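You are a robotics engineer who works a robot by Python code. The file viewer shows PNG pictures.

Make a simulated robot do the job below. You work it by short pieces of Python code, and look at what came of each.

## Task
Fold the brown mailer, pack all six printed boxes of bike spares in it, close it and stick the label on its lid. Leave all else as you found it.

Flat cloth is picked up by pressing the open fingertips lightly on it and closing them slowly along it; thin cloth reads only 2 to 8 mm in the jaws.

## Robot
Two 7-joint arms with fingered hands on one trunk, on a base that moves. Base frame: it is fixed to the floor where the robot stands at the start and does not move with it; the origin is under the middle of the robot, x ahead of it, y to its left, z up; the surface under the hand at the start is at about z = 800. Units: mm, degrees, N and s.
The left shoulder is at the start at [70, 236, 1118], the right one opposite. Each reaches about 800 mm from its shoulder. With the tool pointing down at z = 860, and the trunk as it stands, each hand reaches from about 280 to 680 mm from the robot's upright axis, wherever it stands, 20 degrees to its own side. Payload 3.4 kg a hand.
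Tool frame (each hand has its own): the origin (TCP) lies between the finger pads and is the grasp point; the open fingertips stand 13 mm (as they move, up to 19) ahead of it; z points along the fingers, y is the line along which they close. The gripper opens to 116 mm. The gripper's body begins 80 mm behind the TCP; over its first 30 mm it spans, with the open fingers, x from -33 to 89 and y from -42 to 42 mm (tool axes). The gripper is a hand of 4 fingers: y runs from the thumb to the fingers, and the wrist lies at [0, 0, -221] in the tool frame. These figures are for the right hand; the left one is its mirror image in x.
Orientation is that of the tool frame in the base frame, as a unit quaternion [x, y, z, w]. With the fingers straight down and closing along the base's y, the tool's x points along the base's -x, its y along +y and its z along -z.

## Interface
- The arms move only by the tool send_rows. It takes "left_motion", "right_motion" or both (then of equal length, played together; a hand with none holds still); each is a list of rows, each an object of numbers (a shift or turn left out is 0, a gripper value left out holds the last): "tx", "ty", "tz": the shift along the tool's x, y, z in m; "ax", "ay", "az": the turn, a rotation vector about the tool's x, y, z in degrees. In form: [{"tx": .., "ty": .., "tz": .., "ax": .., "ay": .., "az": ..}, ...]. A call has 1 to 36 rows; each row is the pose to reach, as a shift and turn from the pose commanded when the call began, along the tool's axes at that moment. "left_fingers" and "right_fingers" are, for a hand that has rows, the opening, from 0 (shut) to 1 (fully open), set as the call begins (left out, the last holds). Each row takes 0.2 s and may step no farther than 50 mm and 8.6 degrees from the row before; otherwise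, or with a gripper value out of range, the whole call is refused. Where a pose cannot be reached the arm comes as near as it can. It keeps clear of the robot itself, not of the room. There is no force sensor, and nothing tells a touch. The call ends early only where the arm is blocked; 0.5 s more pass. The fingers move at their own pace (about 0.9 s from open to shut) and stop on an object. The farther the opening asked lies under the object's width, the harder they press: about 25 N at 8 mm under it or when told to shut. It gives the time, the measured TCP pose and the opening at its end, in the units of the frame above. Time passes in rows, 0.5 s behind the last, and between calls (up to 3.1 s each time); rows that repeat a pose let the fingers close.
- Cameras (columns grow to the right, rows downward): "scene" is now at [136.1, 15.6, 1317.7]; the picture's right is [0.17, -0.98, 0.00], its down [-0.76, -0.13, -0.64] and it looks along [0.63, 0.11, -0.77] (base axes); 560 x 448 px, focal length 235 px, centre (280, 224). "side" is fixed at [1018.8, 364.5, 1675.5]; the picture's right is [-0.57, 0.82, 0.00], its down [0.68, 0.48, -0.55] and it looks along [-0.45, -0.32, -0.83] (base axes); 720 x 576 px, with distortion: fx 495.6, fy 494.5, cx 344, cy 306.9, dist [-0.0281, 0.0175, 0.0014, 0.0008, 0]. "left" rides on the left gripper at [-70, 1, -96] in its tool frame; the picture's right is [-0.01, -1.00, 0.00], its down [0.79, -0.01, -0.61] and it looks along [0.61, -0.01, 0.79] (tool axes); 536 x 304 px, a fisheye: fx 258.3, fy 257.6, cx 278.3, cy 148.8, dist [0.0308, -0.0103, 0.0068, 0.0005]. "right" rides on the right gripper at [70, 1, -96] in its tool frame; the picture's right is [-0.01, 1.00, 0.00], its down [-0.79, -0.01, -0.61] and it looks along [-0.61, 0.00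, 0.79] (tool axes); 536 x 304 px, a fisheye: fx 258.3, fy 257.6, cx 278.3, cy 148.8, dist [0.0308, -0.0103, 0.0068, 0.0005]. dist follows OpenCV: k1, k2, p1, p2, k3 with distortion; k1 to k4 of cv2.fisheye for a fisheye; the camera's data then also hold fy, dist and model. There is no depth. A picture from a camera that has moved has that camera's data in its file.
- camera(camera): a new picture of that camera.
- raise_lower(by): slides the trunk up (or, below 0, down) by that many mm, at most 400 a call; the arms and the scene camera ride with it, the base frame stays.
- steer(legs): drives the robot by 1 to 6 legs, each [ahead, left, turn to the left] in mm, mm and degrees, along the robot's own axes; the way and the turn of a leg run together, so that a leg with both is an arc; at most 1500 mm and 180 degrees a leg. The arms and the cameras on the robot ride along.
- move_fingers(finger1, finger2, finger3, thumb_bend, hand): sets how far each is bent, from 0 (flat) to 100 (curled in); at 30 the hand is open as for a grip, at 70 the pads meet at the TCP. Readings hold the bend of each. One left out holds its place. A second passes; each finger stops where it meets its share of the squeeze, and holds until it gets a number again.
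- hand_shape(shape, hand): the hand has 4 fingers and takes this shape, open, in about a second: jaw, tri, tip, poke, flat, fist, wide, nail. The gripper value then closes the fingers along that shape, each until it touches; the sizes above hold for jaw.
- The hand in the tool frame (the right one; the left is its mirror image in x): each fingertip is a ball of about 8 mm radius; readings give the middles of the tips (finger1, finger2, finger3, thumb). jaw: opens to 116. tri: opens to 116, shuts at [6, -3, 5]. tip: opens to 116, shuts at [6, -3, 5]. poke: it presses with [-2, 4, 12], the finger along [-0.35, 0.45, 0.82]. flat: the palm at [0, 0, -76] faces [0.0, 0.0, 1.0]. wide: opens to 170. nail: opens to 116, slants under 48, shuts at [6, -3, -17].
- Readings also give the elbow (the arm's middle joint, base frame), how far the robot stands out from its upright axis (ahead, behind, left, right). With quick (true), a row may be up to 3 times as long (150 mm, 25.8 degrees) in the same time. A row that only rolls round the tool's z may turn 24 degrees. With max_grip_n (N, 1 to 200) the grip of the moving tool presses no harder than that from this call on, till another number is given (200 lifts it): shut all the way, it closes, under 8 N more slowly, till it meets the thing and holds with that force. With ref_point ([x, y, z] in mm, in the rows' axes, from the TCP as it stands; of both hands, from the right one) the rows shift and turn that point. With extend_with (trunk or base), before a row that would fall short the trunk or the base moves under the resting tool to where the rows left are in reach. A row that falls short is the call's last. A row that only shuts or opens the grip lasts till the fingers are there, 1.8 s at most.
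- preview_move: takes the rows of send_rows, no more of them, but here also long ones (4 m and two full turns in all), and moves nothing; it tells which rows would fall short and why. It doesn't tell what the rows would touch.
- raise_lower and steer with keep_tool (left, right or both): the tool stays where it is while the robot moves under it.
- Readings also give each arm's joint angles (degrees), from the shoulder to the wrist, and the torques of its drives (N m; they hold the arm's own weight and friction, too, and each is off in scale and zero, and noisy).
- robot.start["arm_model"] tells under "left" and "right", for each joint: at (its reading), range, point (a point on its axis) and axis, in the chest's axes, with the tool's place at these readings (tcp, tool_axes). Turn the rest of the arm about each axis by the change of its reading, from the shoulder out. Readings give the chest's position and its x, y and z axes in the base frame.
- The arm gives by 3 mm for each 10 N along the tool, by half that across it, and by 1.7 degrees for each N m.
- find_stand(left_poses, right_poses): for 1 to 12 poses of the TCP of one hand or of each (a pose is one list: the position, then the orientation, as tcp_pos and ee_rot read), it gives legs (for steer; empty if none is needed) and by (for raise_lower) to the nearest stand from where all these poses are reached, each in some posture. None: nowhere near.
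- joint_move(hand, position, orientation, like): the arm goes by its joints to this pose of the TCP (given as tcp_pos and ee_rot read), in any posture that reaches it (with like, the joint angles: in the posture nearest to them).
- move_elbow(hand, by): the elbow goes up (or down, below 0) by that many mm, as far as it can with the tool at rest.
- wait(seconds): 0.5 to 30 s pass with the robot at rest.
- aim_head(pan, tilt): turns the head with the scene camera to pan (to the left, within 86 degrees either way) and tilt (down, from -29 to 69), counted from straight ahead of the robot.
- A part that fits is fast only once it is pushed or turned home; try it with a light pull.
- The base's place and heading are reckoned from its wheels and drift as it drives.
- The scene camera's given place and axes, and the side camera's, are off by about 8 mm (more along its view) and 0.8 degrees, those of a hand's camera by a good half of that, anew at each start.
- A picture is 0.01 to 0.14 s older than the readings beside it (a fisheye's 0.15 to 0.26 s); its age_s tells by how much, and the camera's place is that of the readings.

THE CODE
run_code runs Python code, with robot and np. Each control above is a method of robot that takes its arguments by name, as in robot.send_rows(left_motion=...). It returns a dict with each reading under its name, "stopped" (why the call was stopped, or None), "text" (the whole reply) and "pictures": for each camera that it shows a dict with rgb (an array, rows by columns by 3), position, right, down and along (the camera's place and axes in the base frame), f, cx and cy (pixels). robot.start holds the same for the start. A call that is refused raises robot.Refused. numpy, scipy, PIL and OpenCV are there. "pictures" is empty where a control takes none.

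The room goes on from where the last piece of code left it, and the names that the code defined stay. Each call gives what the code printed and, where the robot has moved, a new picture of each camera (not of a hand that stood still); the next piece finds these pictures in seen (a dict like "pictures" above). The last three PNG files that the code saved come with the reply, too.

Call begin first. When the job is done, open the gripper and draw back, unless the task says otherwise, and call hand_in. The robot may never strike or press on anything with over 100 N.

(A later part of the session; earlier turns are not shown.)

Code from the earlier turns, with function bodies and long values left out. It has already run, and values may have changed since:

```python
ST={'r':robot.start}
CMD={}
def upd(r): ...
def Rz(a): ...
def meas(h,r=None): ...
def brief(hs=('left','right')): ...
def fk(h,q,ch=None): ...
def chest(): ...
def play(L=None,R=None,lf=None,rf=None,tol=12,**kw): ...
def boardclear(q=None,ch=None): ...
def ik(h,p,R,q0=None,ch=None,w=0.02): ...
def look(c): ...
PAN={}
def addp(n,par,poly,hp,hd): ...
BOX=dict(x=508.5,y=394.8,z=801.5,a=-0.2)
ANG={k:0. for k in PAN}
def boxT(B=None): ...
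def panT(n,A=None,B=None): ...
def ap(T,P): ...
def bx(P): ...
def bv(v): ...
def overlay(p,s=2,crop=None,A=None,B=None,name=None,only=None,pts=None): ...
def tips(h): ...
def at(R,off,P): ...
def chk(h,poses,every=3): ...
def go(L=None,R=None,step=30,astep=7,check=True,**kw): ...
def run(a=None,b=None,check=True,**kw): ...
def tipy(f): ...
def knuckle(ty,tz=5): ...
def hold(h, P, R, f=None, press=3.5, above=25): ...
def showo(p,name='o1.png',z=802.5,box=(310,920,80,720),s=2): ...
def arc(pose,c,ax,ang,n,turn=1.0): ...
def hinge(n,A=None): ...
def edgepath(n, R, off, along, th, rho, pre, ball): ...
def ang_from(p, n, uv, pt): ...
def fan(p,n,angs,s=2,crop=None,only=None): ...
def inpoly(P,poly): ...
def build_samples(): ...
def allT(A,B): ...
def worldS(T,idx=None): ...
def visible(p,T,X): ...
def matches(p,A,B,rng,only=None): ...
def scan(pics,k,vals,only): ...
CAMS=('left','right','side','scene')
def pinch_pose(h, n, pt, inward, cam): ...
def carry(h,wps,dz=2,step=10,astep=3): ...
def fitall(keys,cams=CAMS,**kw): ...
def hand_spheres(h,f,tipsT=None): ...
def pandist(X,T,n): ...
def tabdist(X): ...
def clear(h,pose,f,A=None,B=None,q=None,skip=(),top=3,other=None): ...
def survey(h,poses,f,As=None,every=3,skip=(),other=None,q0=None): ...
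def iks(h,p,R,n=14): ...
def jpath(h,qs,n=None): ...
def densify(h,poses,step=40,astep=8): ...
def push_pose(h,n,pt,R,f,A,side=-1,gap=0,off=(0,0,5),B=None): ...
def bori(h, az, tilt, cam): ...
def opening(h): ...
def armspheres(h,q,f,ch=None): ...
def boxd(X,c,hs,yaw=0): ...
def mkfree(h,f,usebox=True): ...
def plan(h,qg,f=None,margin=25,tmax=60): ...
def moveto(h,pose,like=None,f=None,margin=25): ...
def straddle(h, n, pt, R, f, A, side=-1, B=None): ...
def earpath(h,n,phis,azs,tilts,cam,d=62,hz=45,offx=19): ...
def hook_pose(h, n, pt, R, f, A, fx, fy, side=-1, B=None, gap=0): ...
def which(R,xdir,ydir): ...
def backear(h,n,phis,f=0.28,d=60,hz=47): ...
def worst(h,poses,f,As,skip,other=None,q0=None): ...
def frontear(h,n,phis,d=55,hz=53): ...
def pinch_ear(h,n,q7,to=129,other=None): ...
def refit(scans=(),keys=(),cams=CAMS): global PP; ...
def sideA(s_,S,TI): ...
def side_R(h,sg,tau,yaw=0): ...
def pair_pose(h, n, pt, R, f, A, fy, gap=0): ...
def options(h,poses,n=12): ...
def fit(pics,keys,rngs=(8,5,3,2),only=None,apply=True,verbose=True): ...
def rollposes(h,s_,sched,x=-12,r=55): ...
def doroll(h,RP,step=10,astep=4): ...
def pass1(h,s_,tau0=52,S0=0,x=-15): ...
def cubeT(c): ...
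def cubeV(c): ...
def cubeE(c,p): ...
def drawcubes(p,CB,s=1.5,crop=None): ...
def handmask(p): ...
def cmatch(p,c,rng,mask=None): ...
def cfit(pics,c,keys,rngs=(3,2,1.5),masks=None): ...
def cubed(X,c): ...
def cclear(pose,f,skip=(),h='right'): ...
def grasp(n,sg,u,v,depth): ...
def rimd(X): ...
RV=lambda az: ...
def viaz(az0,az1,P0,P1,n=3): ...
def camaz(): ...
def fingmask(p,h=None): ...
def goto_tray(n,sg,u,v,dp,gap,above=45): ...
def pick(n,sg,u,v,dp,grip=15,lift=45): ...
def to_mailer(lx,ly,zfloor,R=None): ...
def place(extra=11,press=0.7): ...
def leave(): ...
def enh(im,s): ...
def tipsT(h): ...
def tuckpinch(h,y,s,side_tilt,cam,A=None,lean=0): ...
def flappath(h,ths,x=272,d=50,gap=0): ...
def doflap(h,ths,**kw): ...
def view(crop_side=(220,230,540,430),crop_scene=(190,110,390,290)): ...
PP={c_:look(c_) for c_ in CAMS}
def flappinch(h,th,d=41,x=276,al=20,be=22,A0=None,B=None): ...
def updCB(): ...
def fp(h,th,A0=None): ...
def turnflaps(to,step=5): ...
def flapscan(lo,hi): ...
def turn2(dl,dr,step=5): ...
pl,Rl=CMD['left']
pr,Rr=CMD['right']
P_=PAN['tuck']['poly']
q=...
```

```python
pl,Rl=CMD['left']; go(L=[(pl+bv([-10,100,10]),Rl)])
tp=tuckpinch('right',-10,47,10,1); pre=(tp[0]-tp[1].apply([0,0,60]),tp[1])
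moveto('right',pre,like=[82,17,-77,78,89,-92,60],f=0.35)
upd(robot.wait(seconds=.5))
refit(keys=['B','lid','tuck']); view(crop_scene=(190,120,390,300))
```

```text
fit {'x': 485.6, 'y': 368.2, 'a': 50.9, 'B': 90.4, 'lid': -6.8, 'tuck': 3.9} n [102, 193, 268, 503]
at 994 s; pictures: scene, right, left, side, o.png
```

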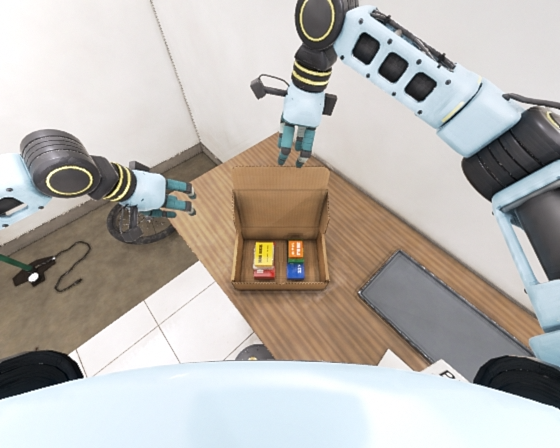

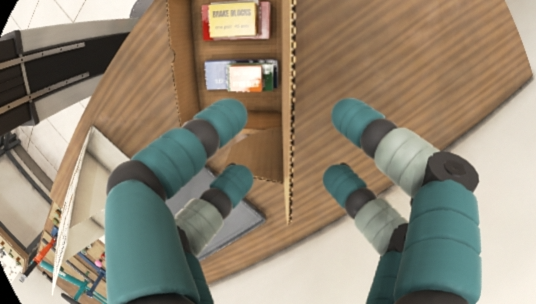

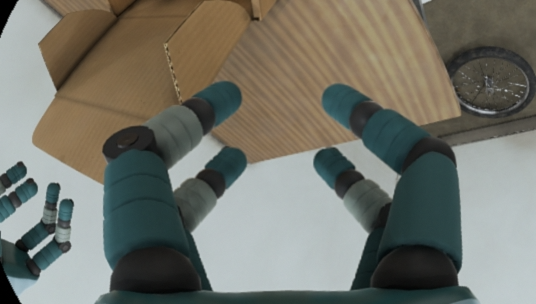

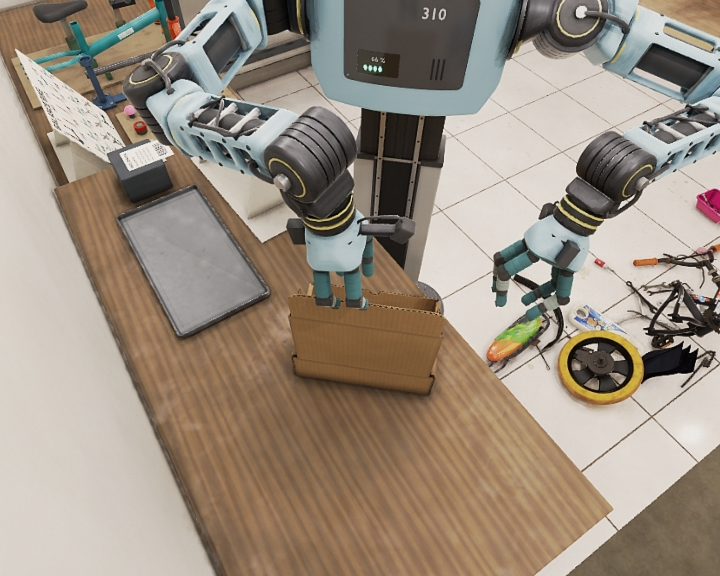

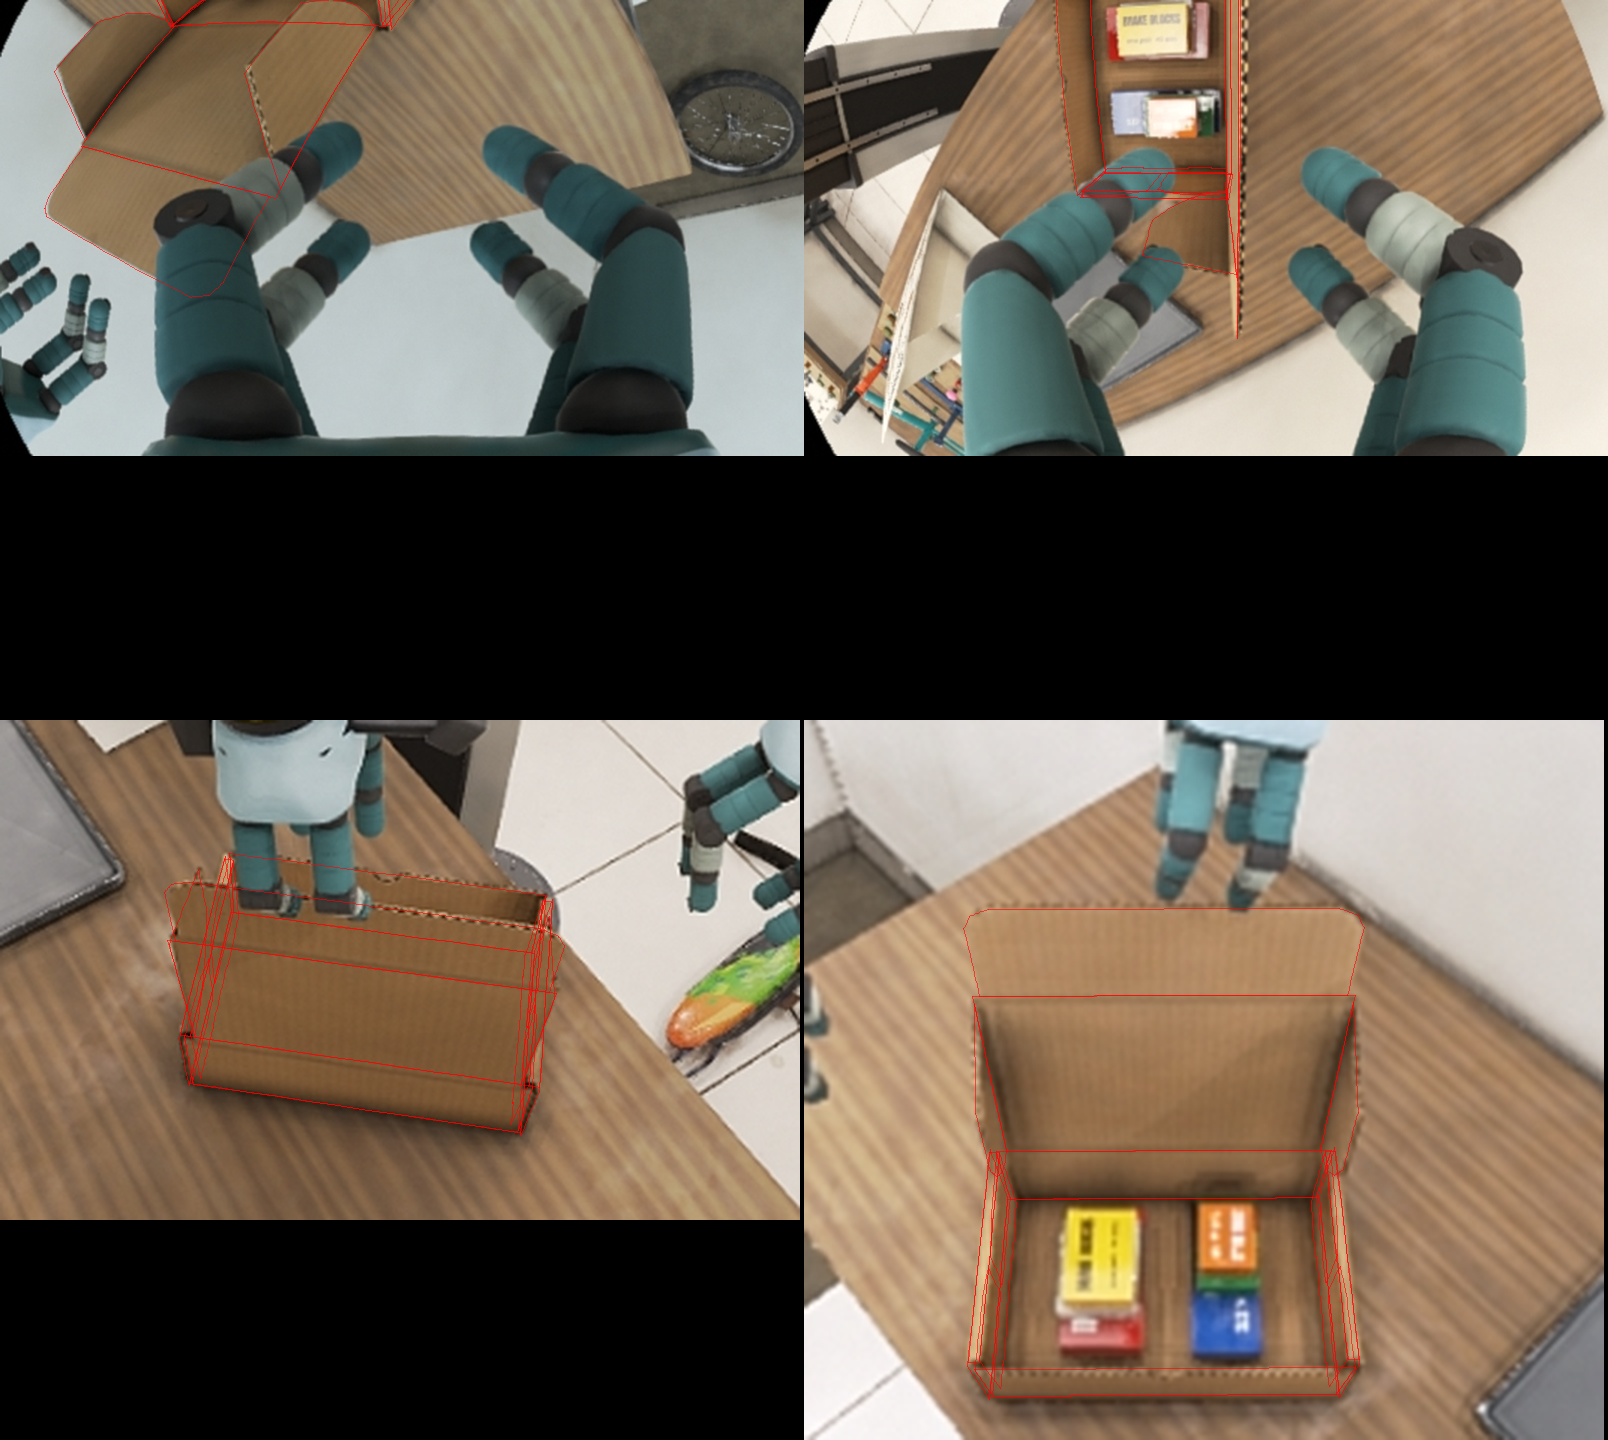

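```python
ANG.update(B=86.8,lid=-.5,tuck=0); fit(list(PP.values()),['x','y','a','lid'],rngs=(4,3,2))
tp=tuckpinch('right',-10,47,10,1); e=meas('right')[0]-CMD['right'][0]
go(R=[(tp[0]-e*.7,tp[1])],step=20); play(R=[CMD['right']]*2,rf=0.12,max_grip_n=15); play(R=[CMD['right']]*3,rf=0.0,max_grip_n=15); print(tipsT('right'))
HT=hinge('tuck')
run(b=arc(CMD['right'],*HT,35,7)); upd(robot.wait(seconds=.5)); ANG['tuck']=33
refit(scans=[('tuck',10,56,['tuck'])],keys=['lid']); view(crop_scene=(190,120,390,300)); print(tipsT('right'))
```

```text
fit {'x': 484.6, 'y': 367.4, 'a': 50.6, 'lid': -1.1} n [106, 200, 273, 515]
[[19.3, 6.5, 3.8], [-18.6, 6.7, 5.2], [-19.3, -6.4, 3.9], [18.5, -6.3, 3.2]]
scan [('tuck', 26.0)]
fit {'x': 485.4, 'y': 368.1, 'a': 51.2, 'tuck': 6.5, 'lid': 5.4} n [104, 237, 216, 503]
[[18.6, 10.3, 4.7], [-18.4, 7.9, 4.8], [-19.5, -5.0, 3.9], [18.1, -4.0, 3.2]]
at 1001 s; pictures: scene, right, side, o.png
```

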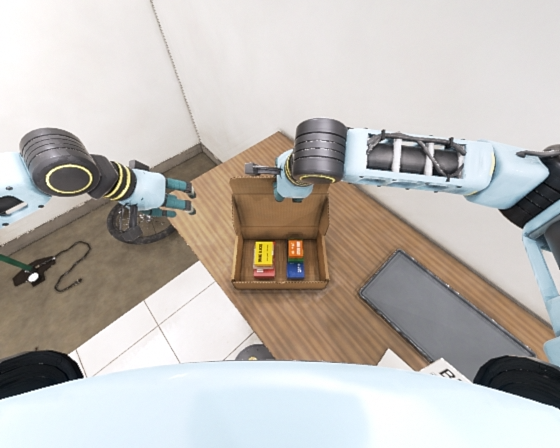

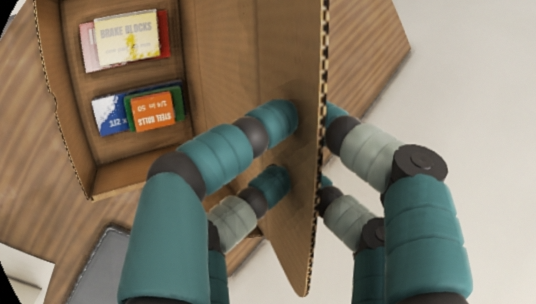

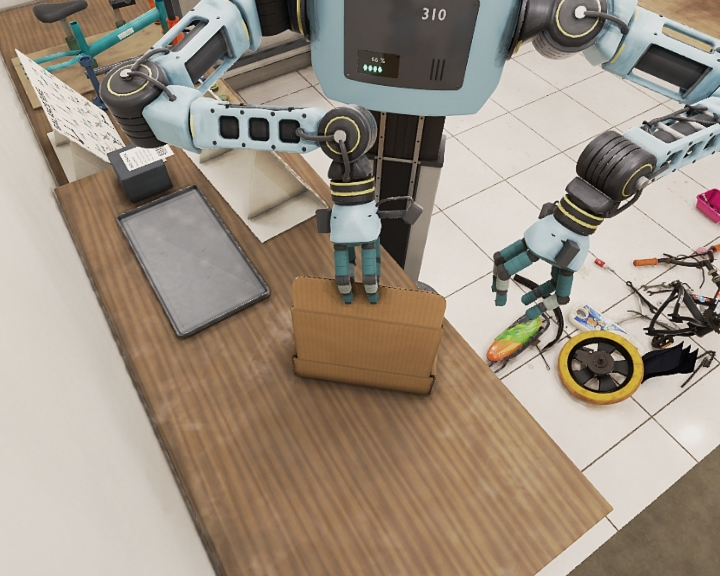

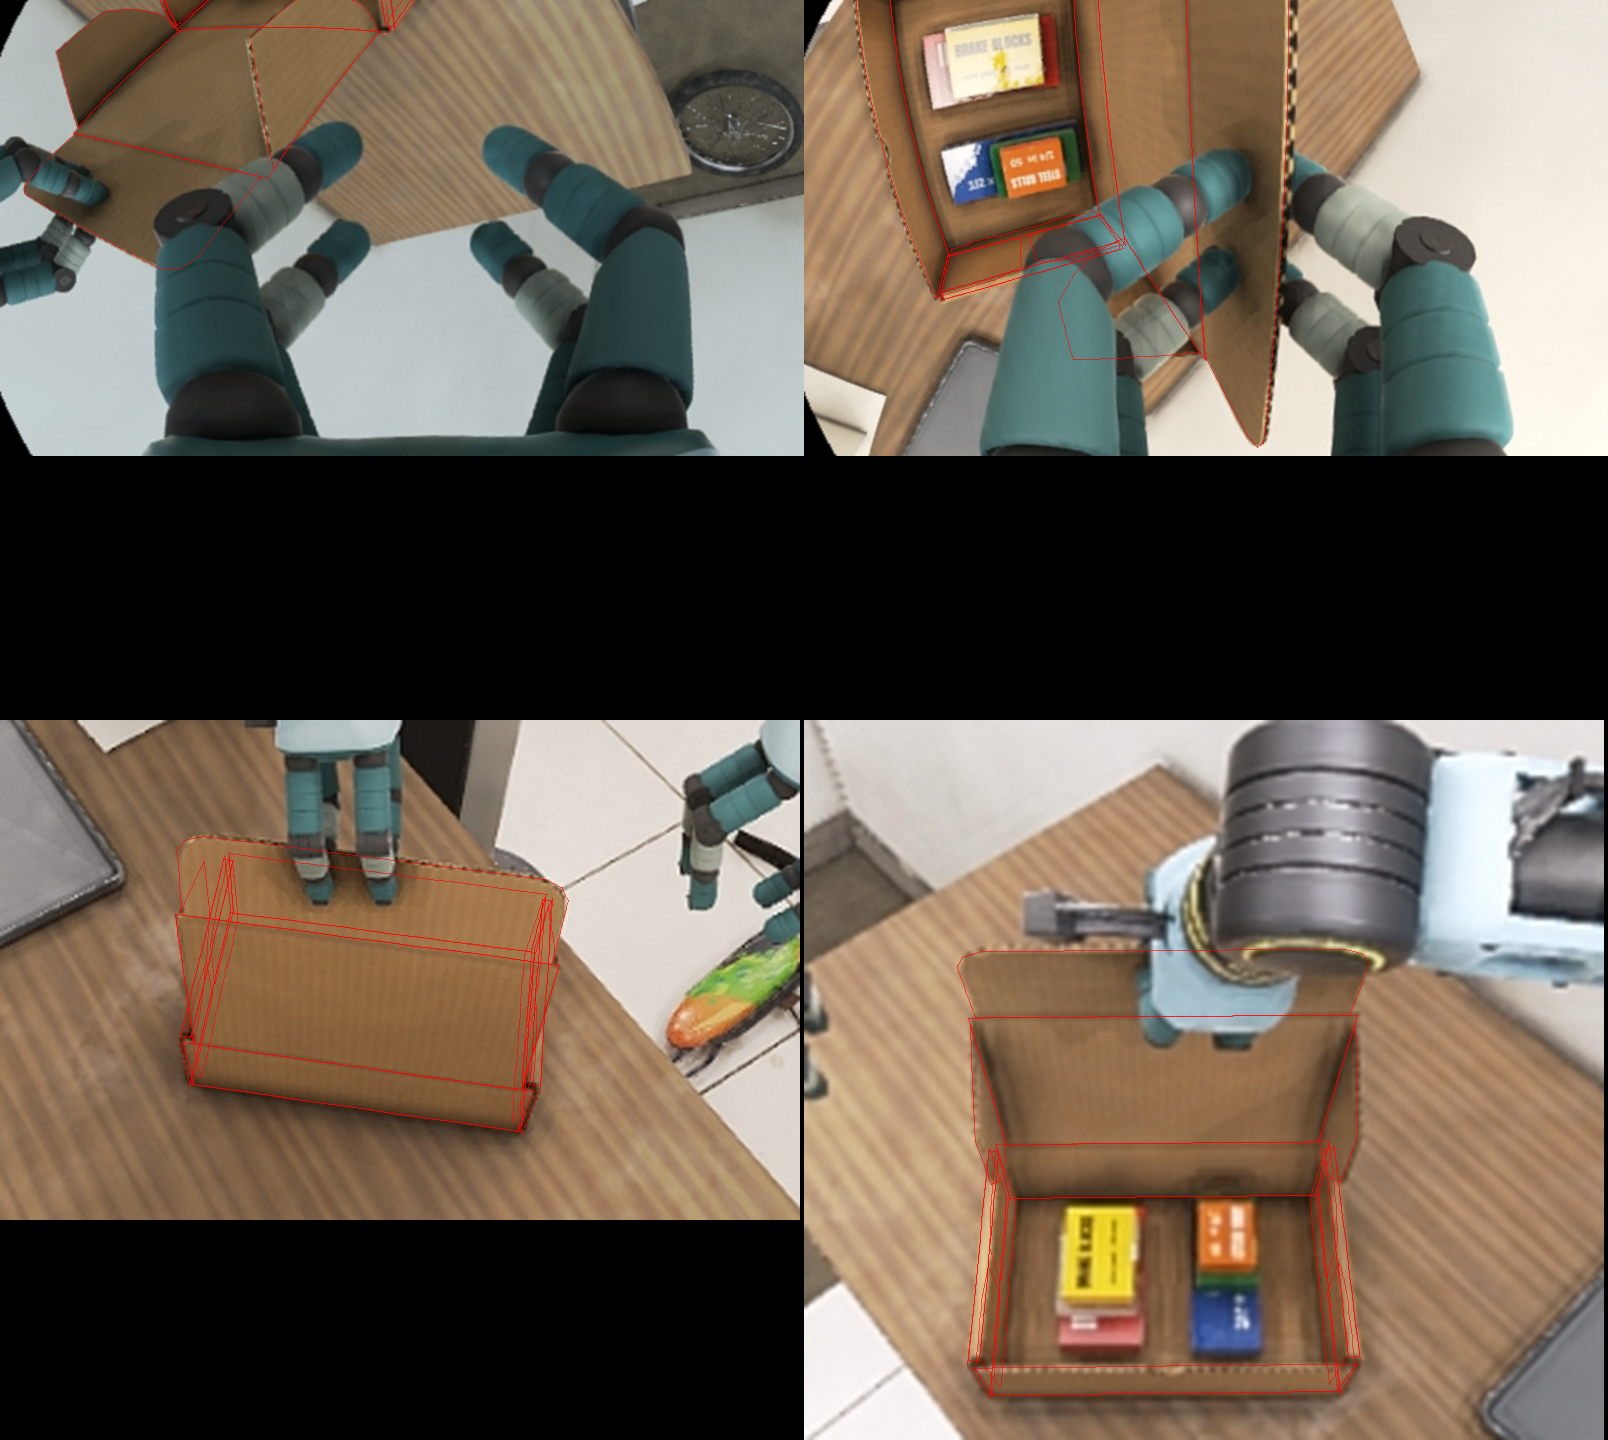

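```python
brief(('right',))
print(ap(np.linalg.inv(panT('tuck')),tips('right')).round(1))
print([k for k in ST['r'].keys()])
print(ST['r']['right_joint torques'] if 'right_joint torques' in ST['r'] else '')
```

```text
r p [ 537.3  414.6 1089.4] err [-0.9 -0.5  5.7] rerr 0.5 open 0.0 q [ 78.  31. -84. 119.  51. -83.  85.] elb [ 700.   77. 1253.]
t 1001.2 base [229.5  61.4  50.2] chestz 1302.6
[[372.8   7.7  -7.6]
 [365.7 -28.7  -7.4]
 [361.5 -29.8   4.9]
 [368.7   7.1   6.2]]
['stopped', 'text', 'time_s', 'left_tcp_pos', 'left_ee_rot', 'left_opening', 'left_shape', 'left_bend', 'left_fingertips', 'left_joint angles', 'left_joint torques', 'left_elbow', 'right_tcp_pos', 'right_ee_rot', 'right_opening', 'right_shape', 'right_bend', 'right_fingertips', 'right_joint angles', 'right_joint torques', 'right_elbow', 'trunk travel left (down, up)', 'robot x, y, heading', 'stands out', 'chest position', 'chest axes', 'head pan, tilt', 'pictures']
[6.64, 0.21, 1.77, -0.86, 0.44, -0.08, -0.11]
at 1001 s; pictures: none, as the robot has not moved
```

```python
play(R=[CMD['right']]*2,rf=0.0,max_grip_n=20)
run(b=arc(CMD['right'],*HT,15,5,turn=.6)); upd(robot.wait(seconds=.5))
def tuckfit(lo=0,hi=120):
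    global PP
    PP={c_:look(c_) for c_ in CAMS}; pics=list(PP.values()); best=None; l0=ANG['lid']
    for l in np.arange(l0-12,l0+12.1,2):
        A=dict(ANG); A['lid']=l; s_=sum(matches(p,A,BOX,1.5,['lid','flL','flR'])[3].sum() for p in pics)
        if best is None or s_>best[0]: best=(s_,l)
    ANG['lid']=float(best[1]); fit(pics,['lid'],rngs=(3,2),only=['lid','flL','flR'],verbose=False)
    scan(pics,'tuck',np.arange(lo,hi,2.),['tuck']); fit(pics,['x','y','a','lid','tuck'],rngs=(4,3,2))
tuckfit(0,70); view(crop_scene=(190,120,390,300)); brief(('right',)); print(ap(np.linalg.inv(panT('tuck')),tips('right')).round(1))
```

```text
fit {'x': 485.5, 'y': 368.7, 'a': 51.2, 'lid': 6.3, 'tuck': 59.9} n [146, 233, 238, 438]
r p [ 529.1  403.6 1084.6] err [-2.4 -3.2  9.3] rerr 0.8 open 0.0 q [ 76.  31. -88. 126.  36. -84.  92.] elb [ 698.   73. 1240.]
t 1003.9 base [229.5  61.4  50.2] chestz 1302.3
[[354.2   6.9 -39.5]
 [349.4 -29.5 -34.4]
 [355.5 -29.8 -23.5]
 [360.9   5.3 -29.5]]
at 1004 s; pictures: scene, right, side, o.png
```

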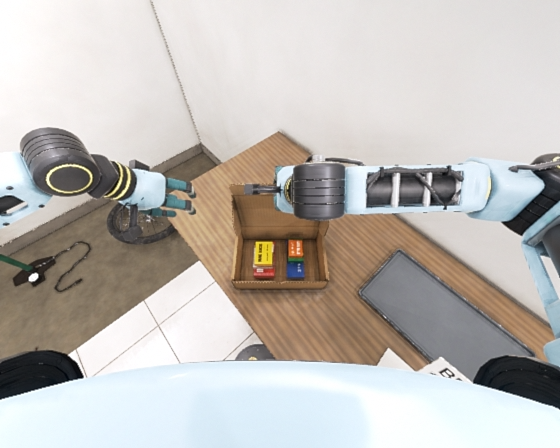

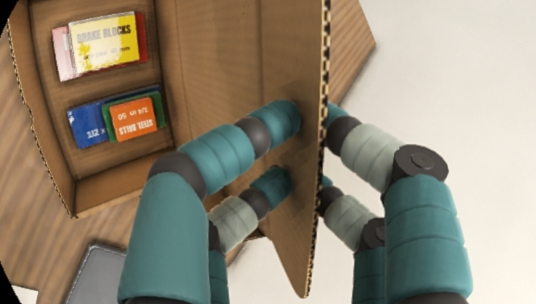

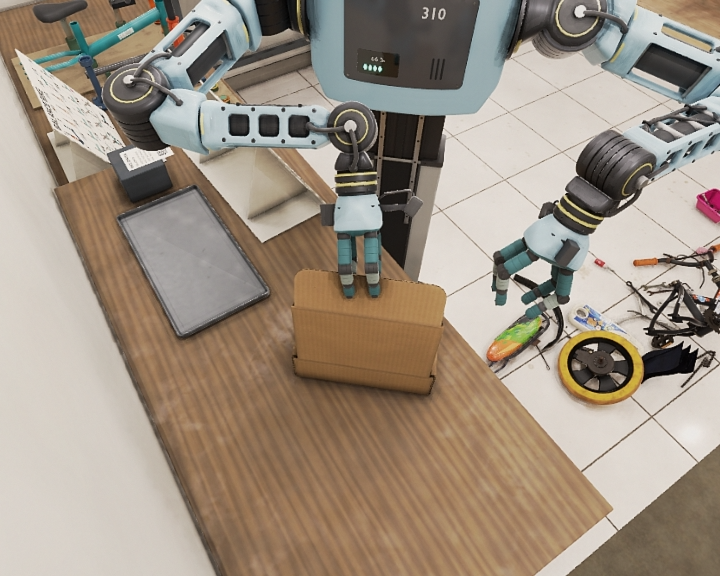

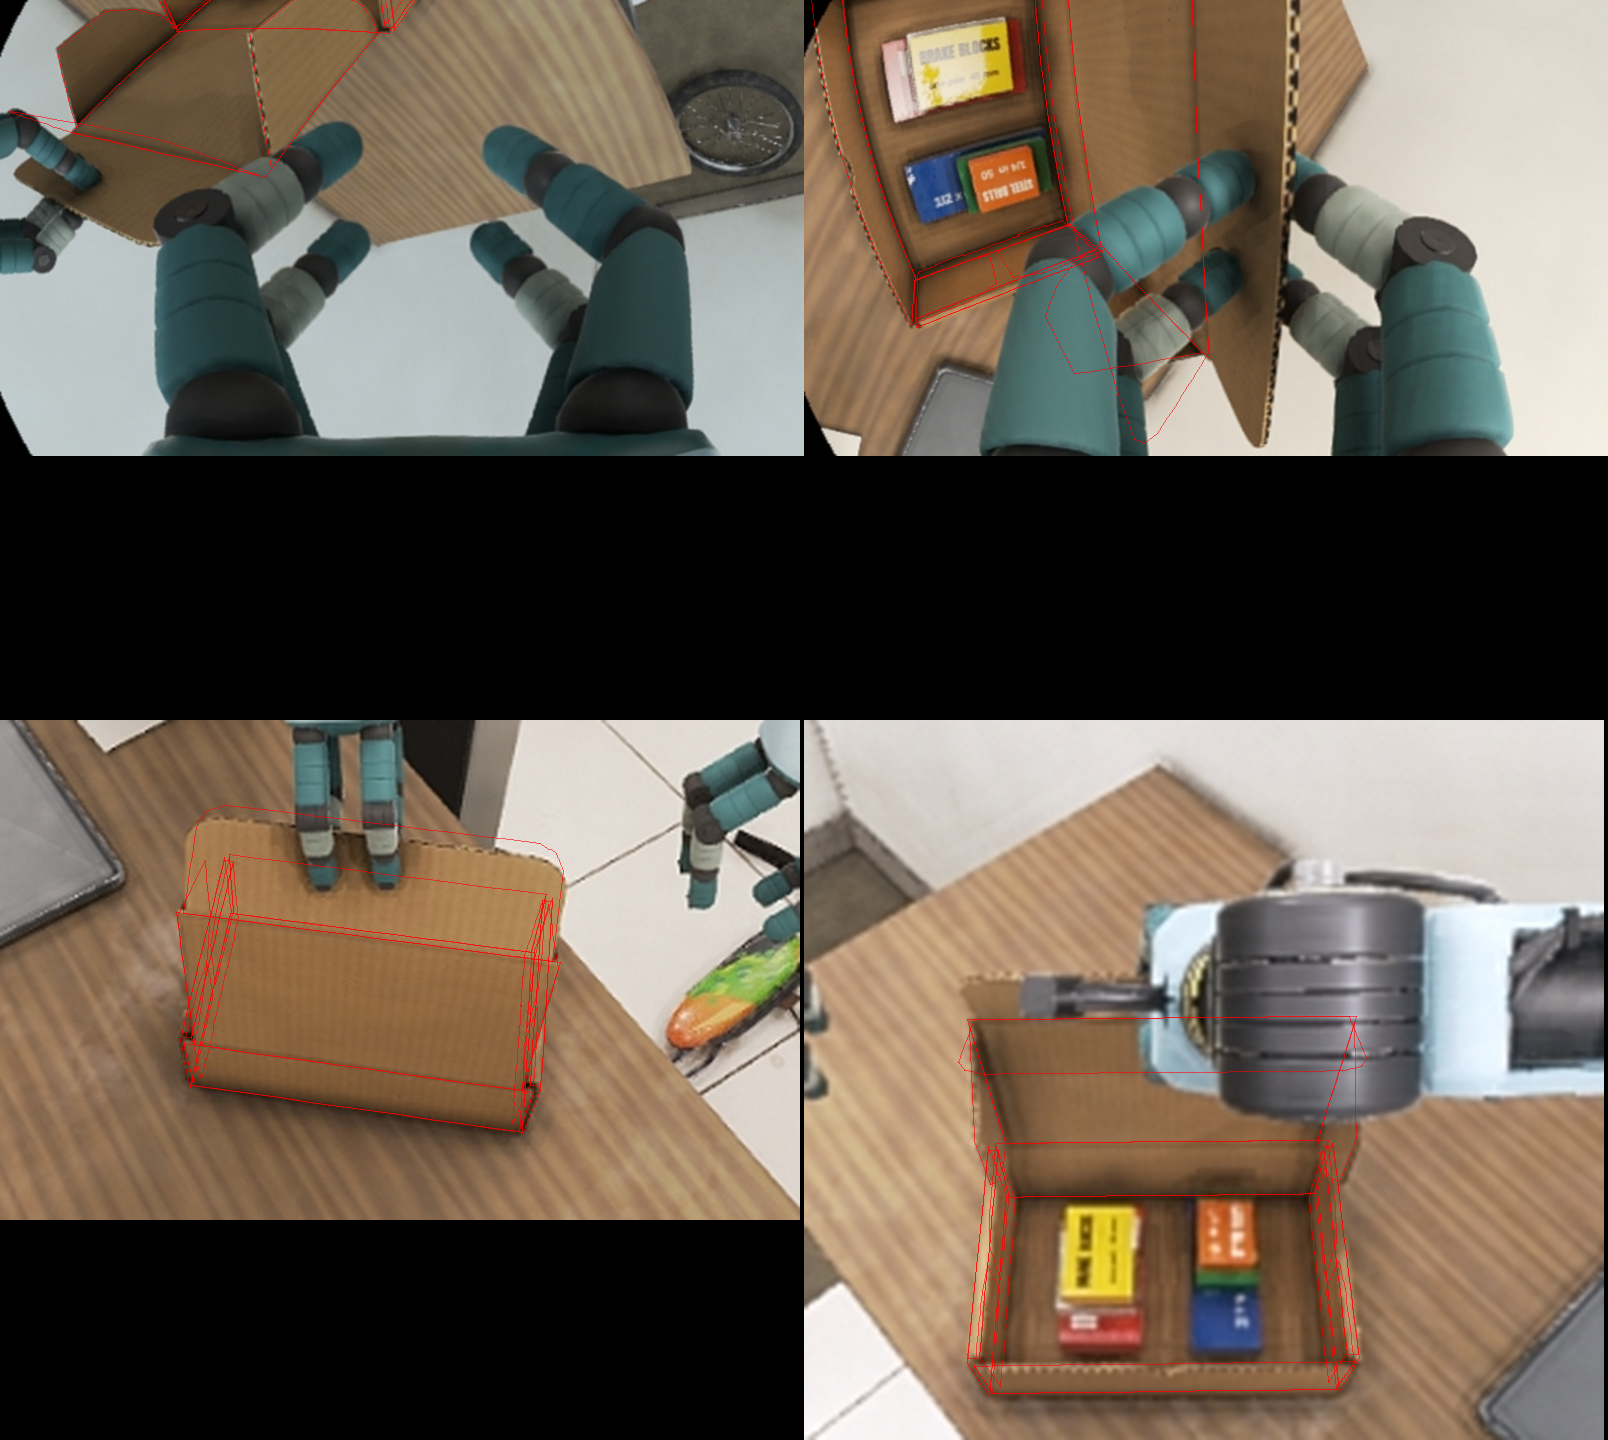

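```python
def tuck_from_tips():
    A=dict(ANG); A['tuck']=0; t=ap(np.linalg.inv(panT('tuck',A)),tips('right')).mean(0); return np.degrees(np.arctan2(t[2],t[0]-319)),np.hypot(t[2],t[0]-319)
def lidfit():
    global PP
    PP={c_:look(c_) for c_ in CAMS}; pics=list(PP.values()); best=None; l0=ANG['lid']
    for l in np.arange(l0-10,l0+10.1,1.5):
        A=dict(ANG); A['lid']=l; s_=sum(matches(p,A,BOX,1.5,['lid','flL','flR'])[3].sum() for p in pics)
        if best is None or s_>best[0]: best=(s_,l)
    ANG['lid']=float(best[1]); fit(pics,['lid'],rngs=(3,2),only=['lid','flL','flR'],verbose=False)
LOG=[]
def logst(tag):
    LOG.append((tag,np.array(ST['r']['right_joint angles']),np.array(ST['r']['right_joint torques']),meas('right')[0]-CMD['right'][0],CMD['right'],chest()))
    print(tag,'err box',Rz(-BOX['a']).apply(LOG[-1][3]).round(1),'tq',LOG[-1][2])
ANG['tuck']=tuck_from_tips()[0]; print(tuck_from_tips()); logst('50')
for d_,tn in ((8,.9),(8,1.0)):
    run(b=arc(CMD['right'],*HT,d_,3,turn=tn)); upd(robot.wait(seconds=.5)); lidfit(); ANG['tuck']=tuck_from_tips()[0]; print('lid',round(ANG['lid'],1),tuck_from_tips()); logst('+')
    if np.linalg.norm(LOG[-1][3])>14: break
view(crop_scene=(190,120,390,300))
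```

```text
(np.float64(18.53469541042343), np.float64(47.96748561846925))
50 err box [-4.  -0.2  9.3] tq [ 2.87  0.39 -1.17 -1.35  1.74 -0.02 -0.02]
lid 4.4 (np.float64(33.39723172947717), np.float64(48.1418847176732))
+ err box [-4.2  0.7  9.1] tq [ 2.76  0.32 -0.78 -1.22  1.9   0.21  0.06]
lid 2.7 (np.float64(48.606034329083535), np.float64(45.71086857497595))
+ err box [-1.6  1.2  5.6] tq [ 3.98 -0.17  0.65 -0.4   1.42  0.31  0.18]
at 1007 s; pictures: scene, right, side, o.png
```

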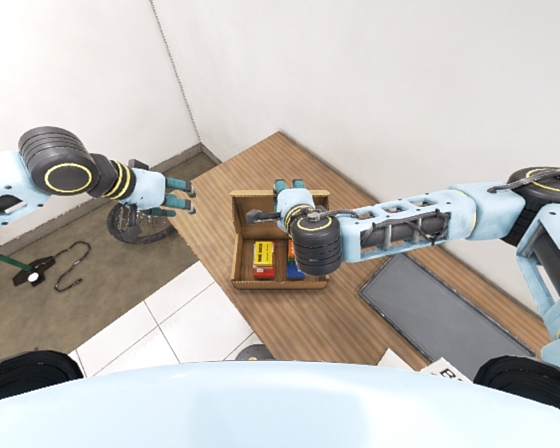

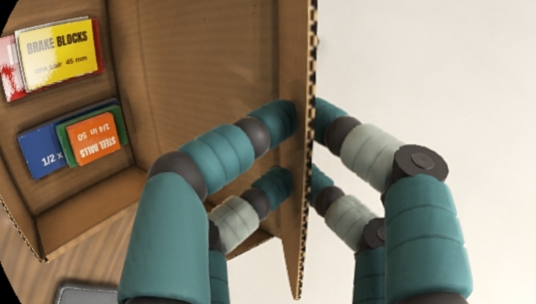

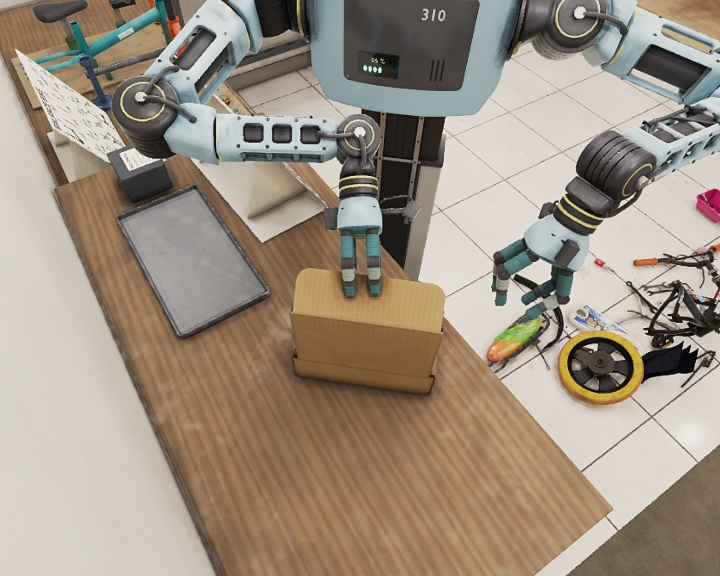

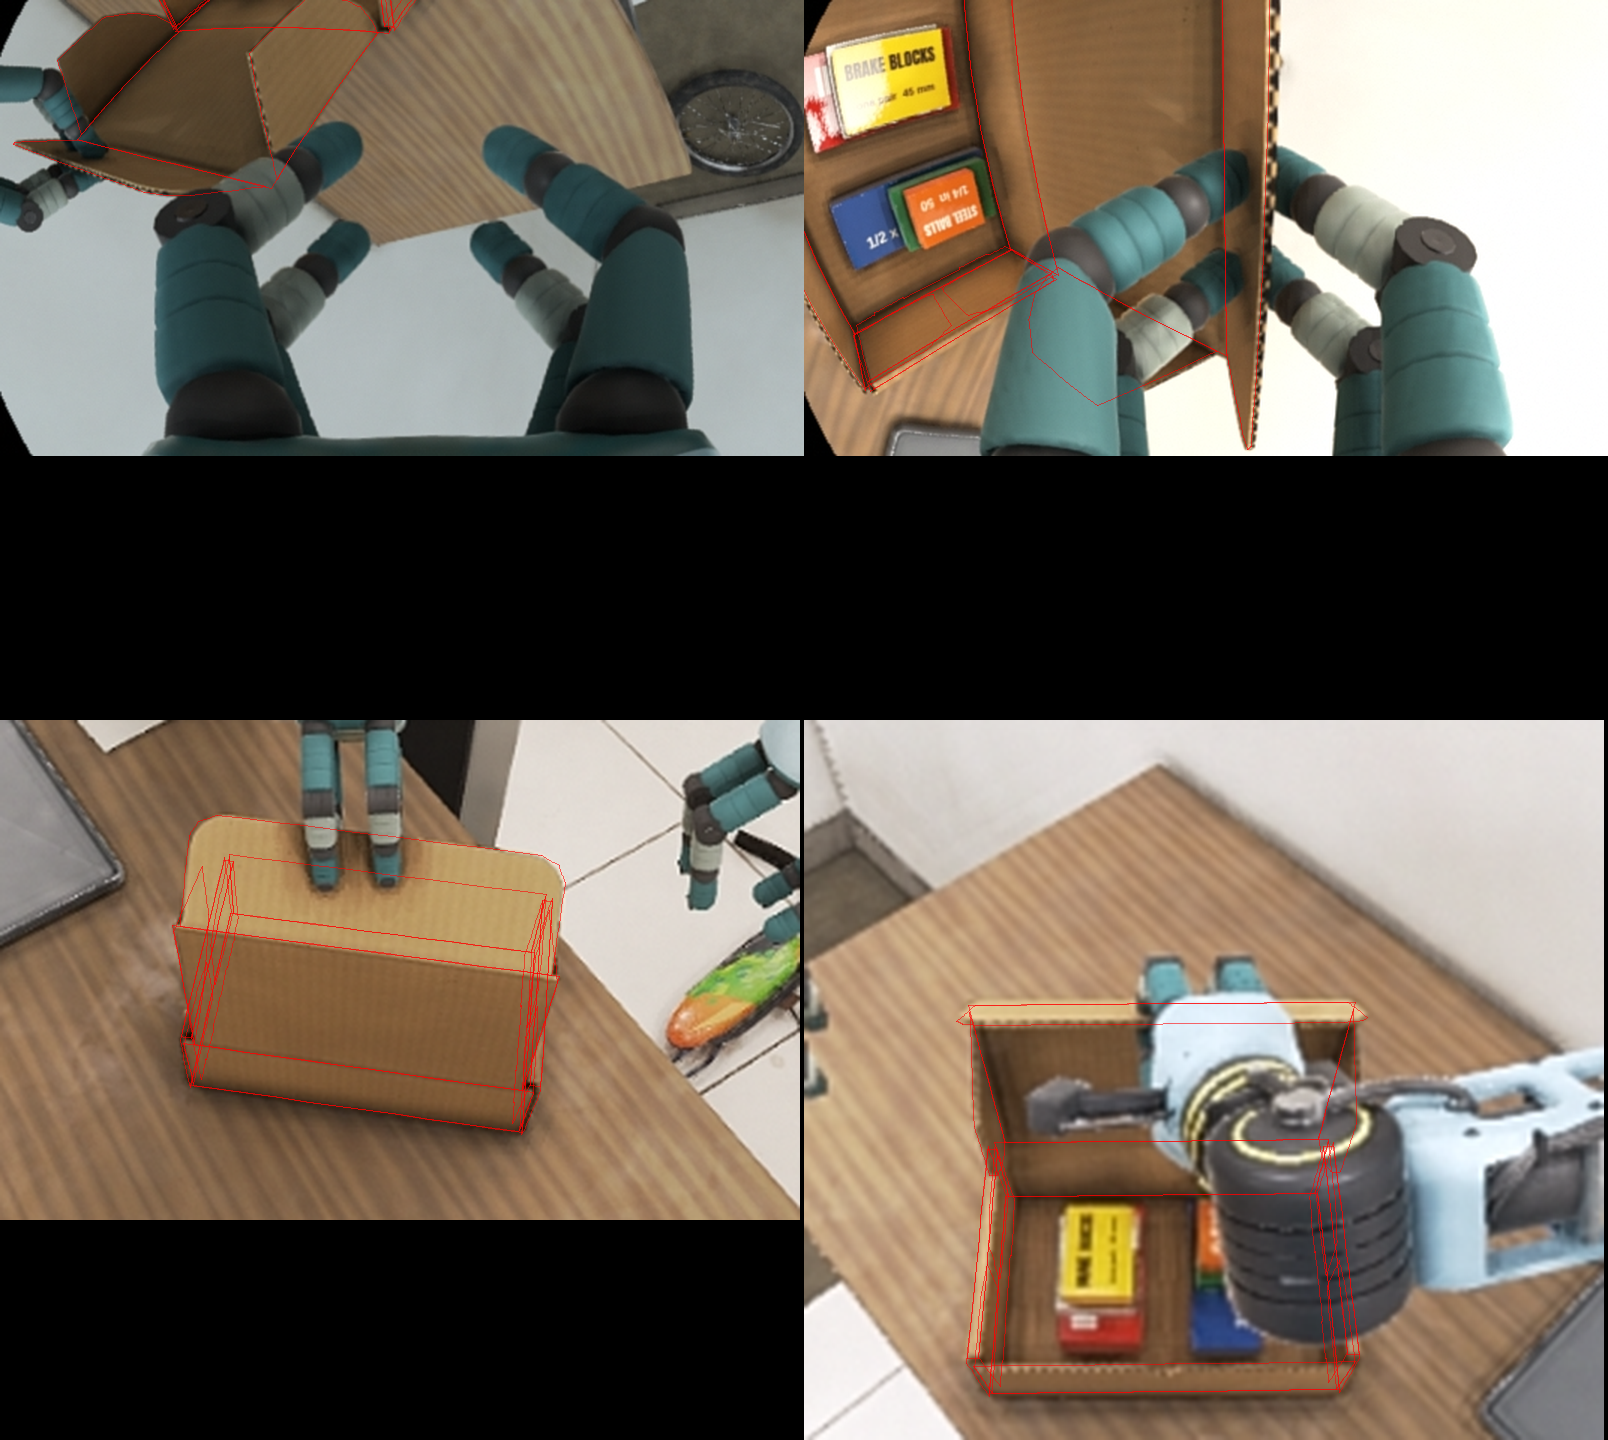

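```python
for d_,tn in ((14,.9),(12,.9),(6,.9)):
    run(b=arc(CMD['right'],*HT,d_,3,turn=tn)); upd(robot.wait(seconds=.5)); lidfit(); ANG['tuck']=tuck_from_tips()[0]; print('lid',round(ANG['lid'],1),tuck_from_tips()); logst('+')
    if np.linalg.norm(LOG[-1][3])>14 or ANG['tuck']>93: break
view(crop_scene=(190,120,390,300))
```

```text
lid 1.1 (np.float64(68.57007888956727), np.float64(50.38178668930659))
+ err box [-4.3 -0.1  5.9] tq [ 4.67 -0.7   1.42  0.36  1.12  0.47  0.19]
lid 0.1 (np.float64(83.34762858710414), np.float64(48.77980629796783))
+ err box [-1.7  0.5  3.8] tq [ 4.86 -0.68  1.71  1.04  0.96  0.58  0.14]
lid -0.1 (np.float64(89.88978749836569), np.float64(50.0512581196089))
+ err box [-2.9  0.7  3.8] tq [ 5.04 -0.93  1.82  1.29  0.85  0.59  0.19]
at 1012 s; pictures: scene, right, side, o.png
```

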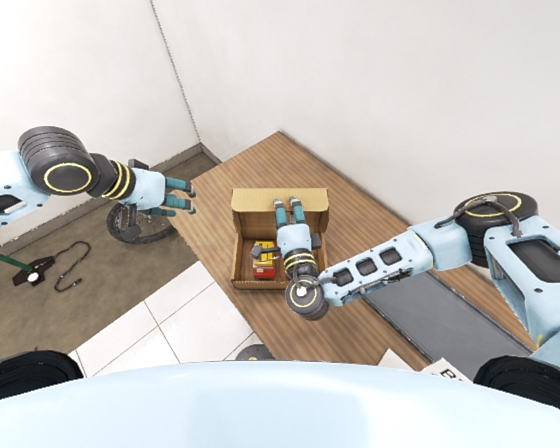

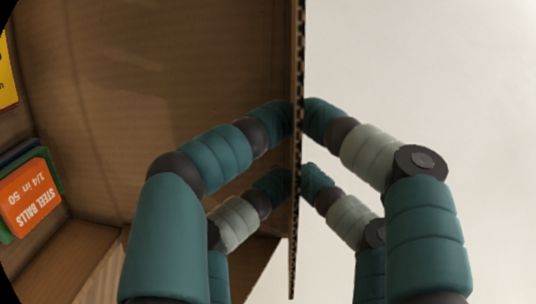

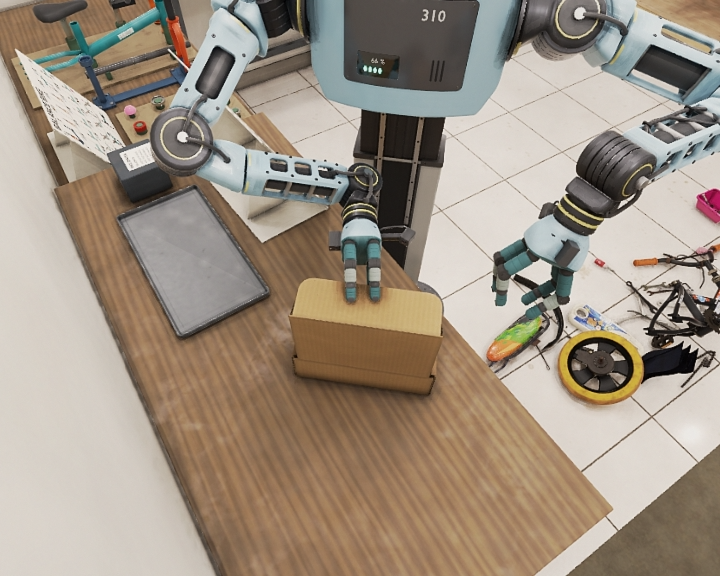

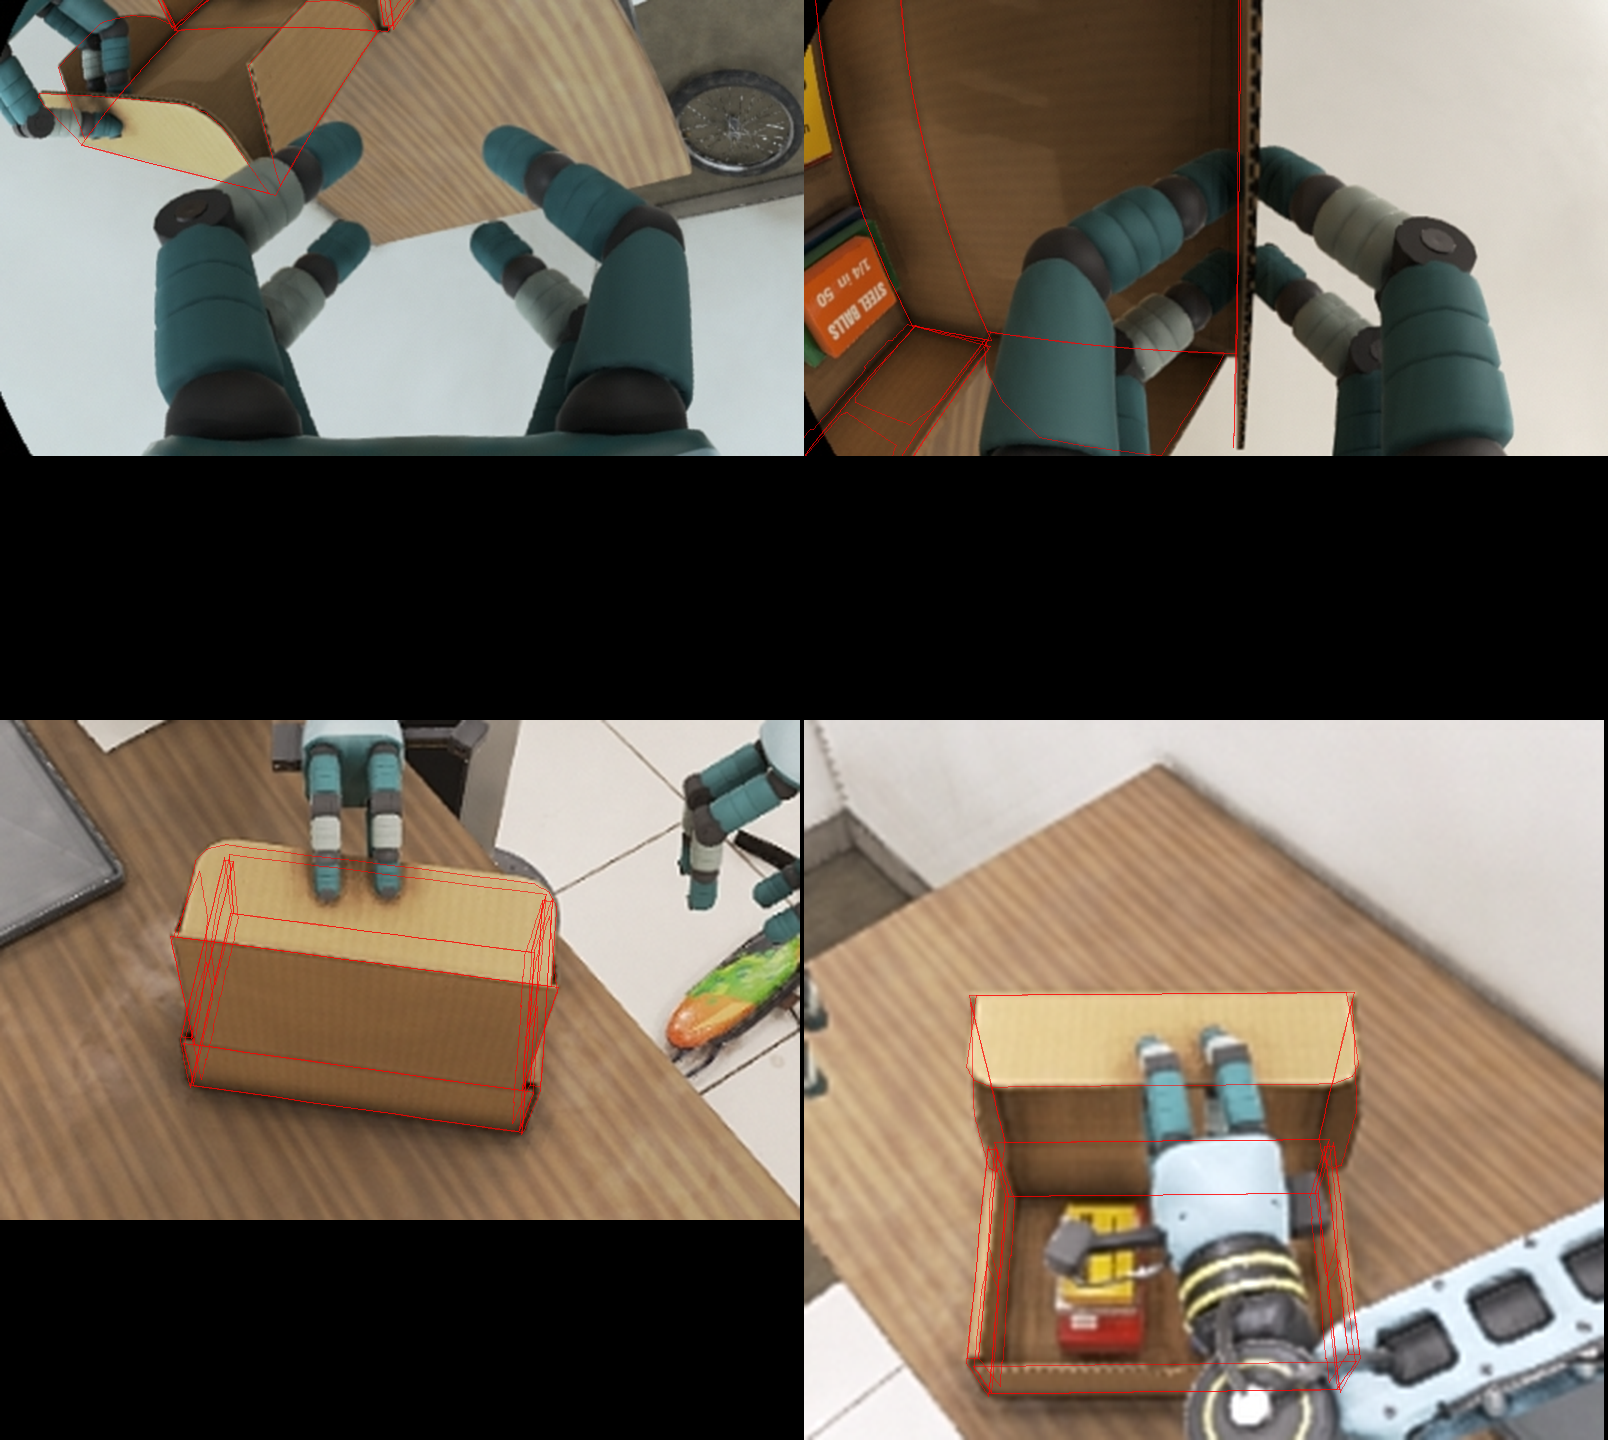

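```python
run(b=arc(CMD['right'],*HT,7,2,turn=.9)); upd(robot.wait(seconds=.5)); ANG['tuck']=tuck_from_tips()[0]; print(ANG['tuck']); logst('max')
run(b=arc(CMD['right'],*HT,-22,5)); upd(robot.wait(seconds=.5)); ANG['tuck']=tuck_from_tips()[0]; print(ANG['tuck']); logst('back22')
run(b=arc(CMD['right'],*HT,-22,5)); upd(robot.wait(seconds=.5)); ANG['tuck']=tuck_from_tips()[0]; print(ANG['tuck']); logst('back44')
play(R=[CMD['right']]*3,rf=.35); upd(robot.wait(seconds=.5)); logst('open')
p,R=CMD['right']; go(R=[(p-R.apply([0,0,55]),R)],step=20); upd(robot.wait(seconds=.5)); logst('away')
refit(scans=[('tuck',44,72,['tuck'])],keys=['lid']); view(crop_scene=(190,120,390,300))
```

```text
96.03761458321506
max err box [-2.   1.3  4.4] tq [ 4.73 -0.95  1.6   1.32  0.84  0.65  0.21]
78.300866647633
back22 err box [-1.8  0.6  1.3] tq [ 6.18 -0.27  2.52  1.48  0.41  0.3   0.24]
55.02327449902856
back44 err box [-0.9  1.2  2.4] tq [ 7.43 -0.19  3.75  0.56  0.12 -0.08  0.24]
open err box [-0.9 -0.5  1.1] tq [ 9.1  -0.55  5.06  0.89 -0.64  0.07  0.05]
away err box [-0.4 -1.4  0.5] tq [ 8.95 -0.33  4.82  0.47 -0.59  0.06 -0.02]
scan [('tuck', 58.0)]
fit {'x': 485.5, 'y': 368.7, 'a': 51.2, 'tuck': 55.0, 'lid': -0.2} n [134, 247, 254, 383]
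at 1021 s; pictures: scene, right, side, o.png
```

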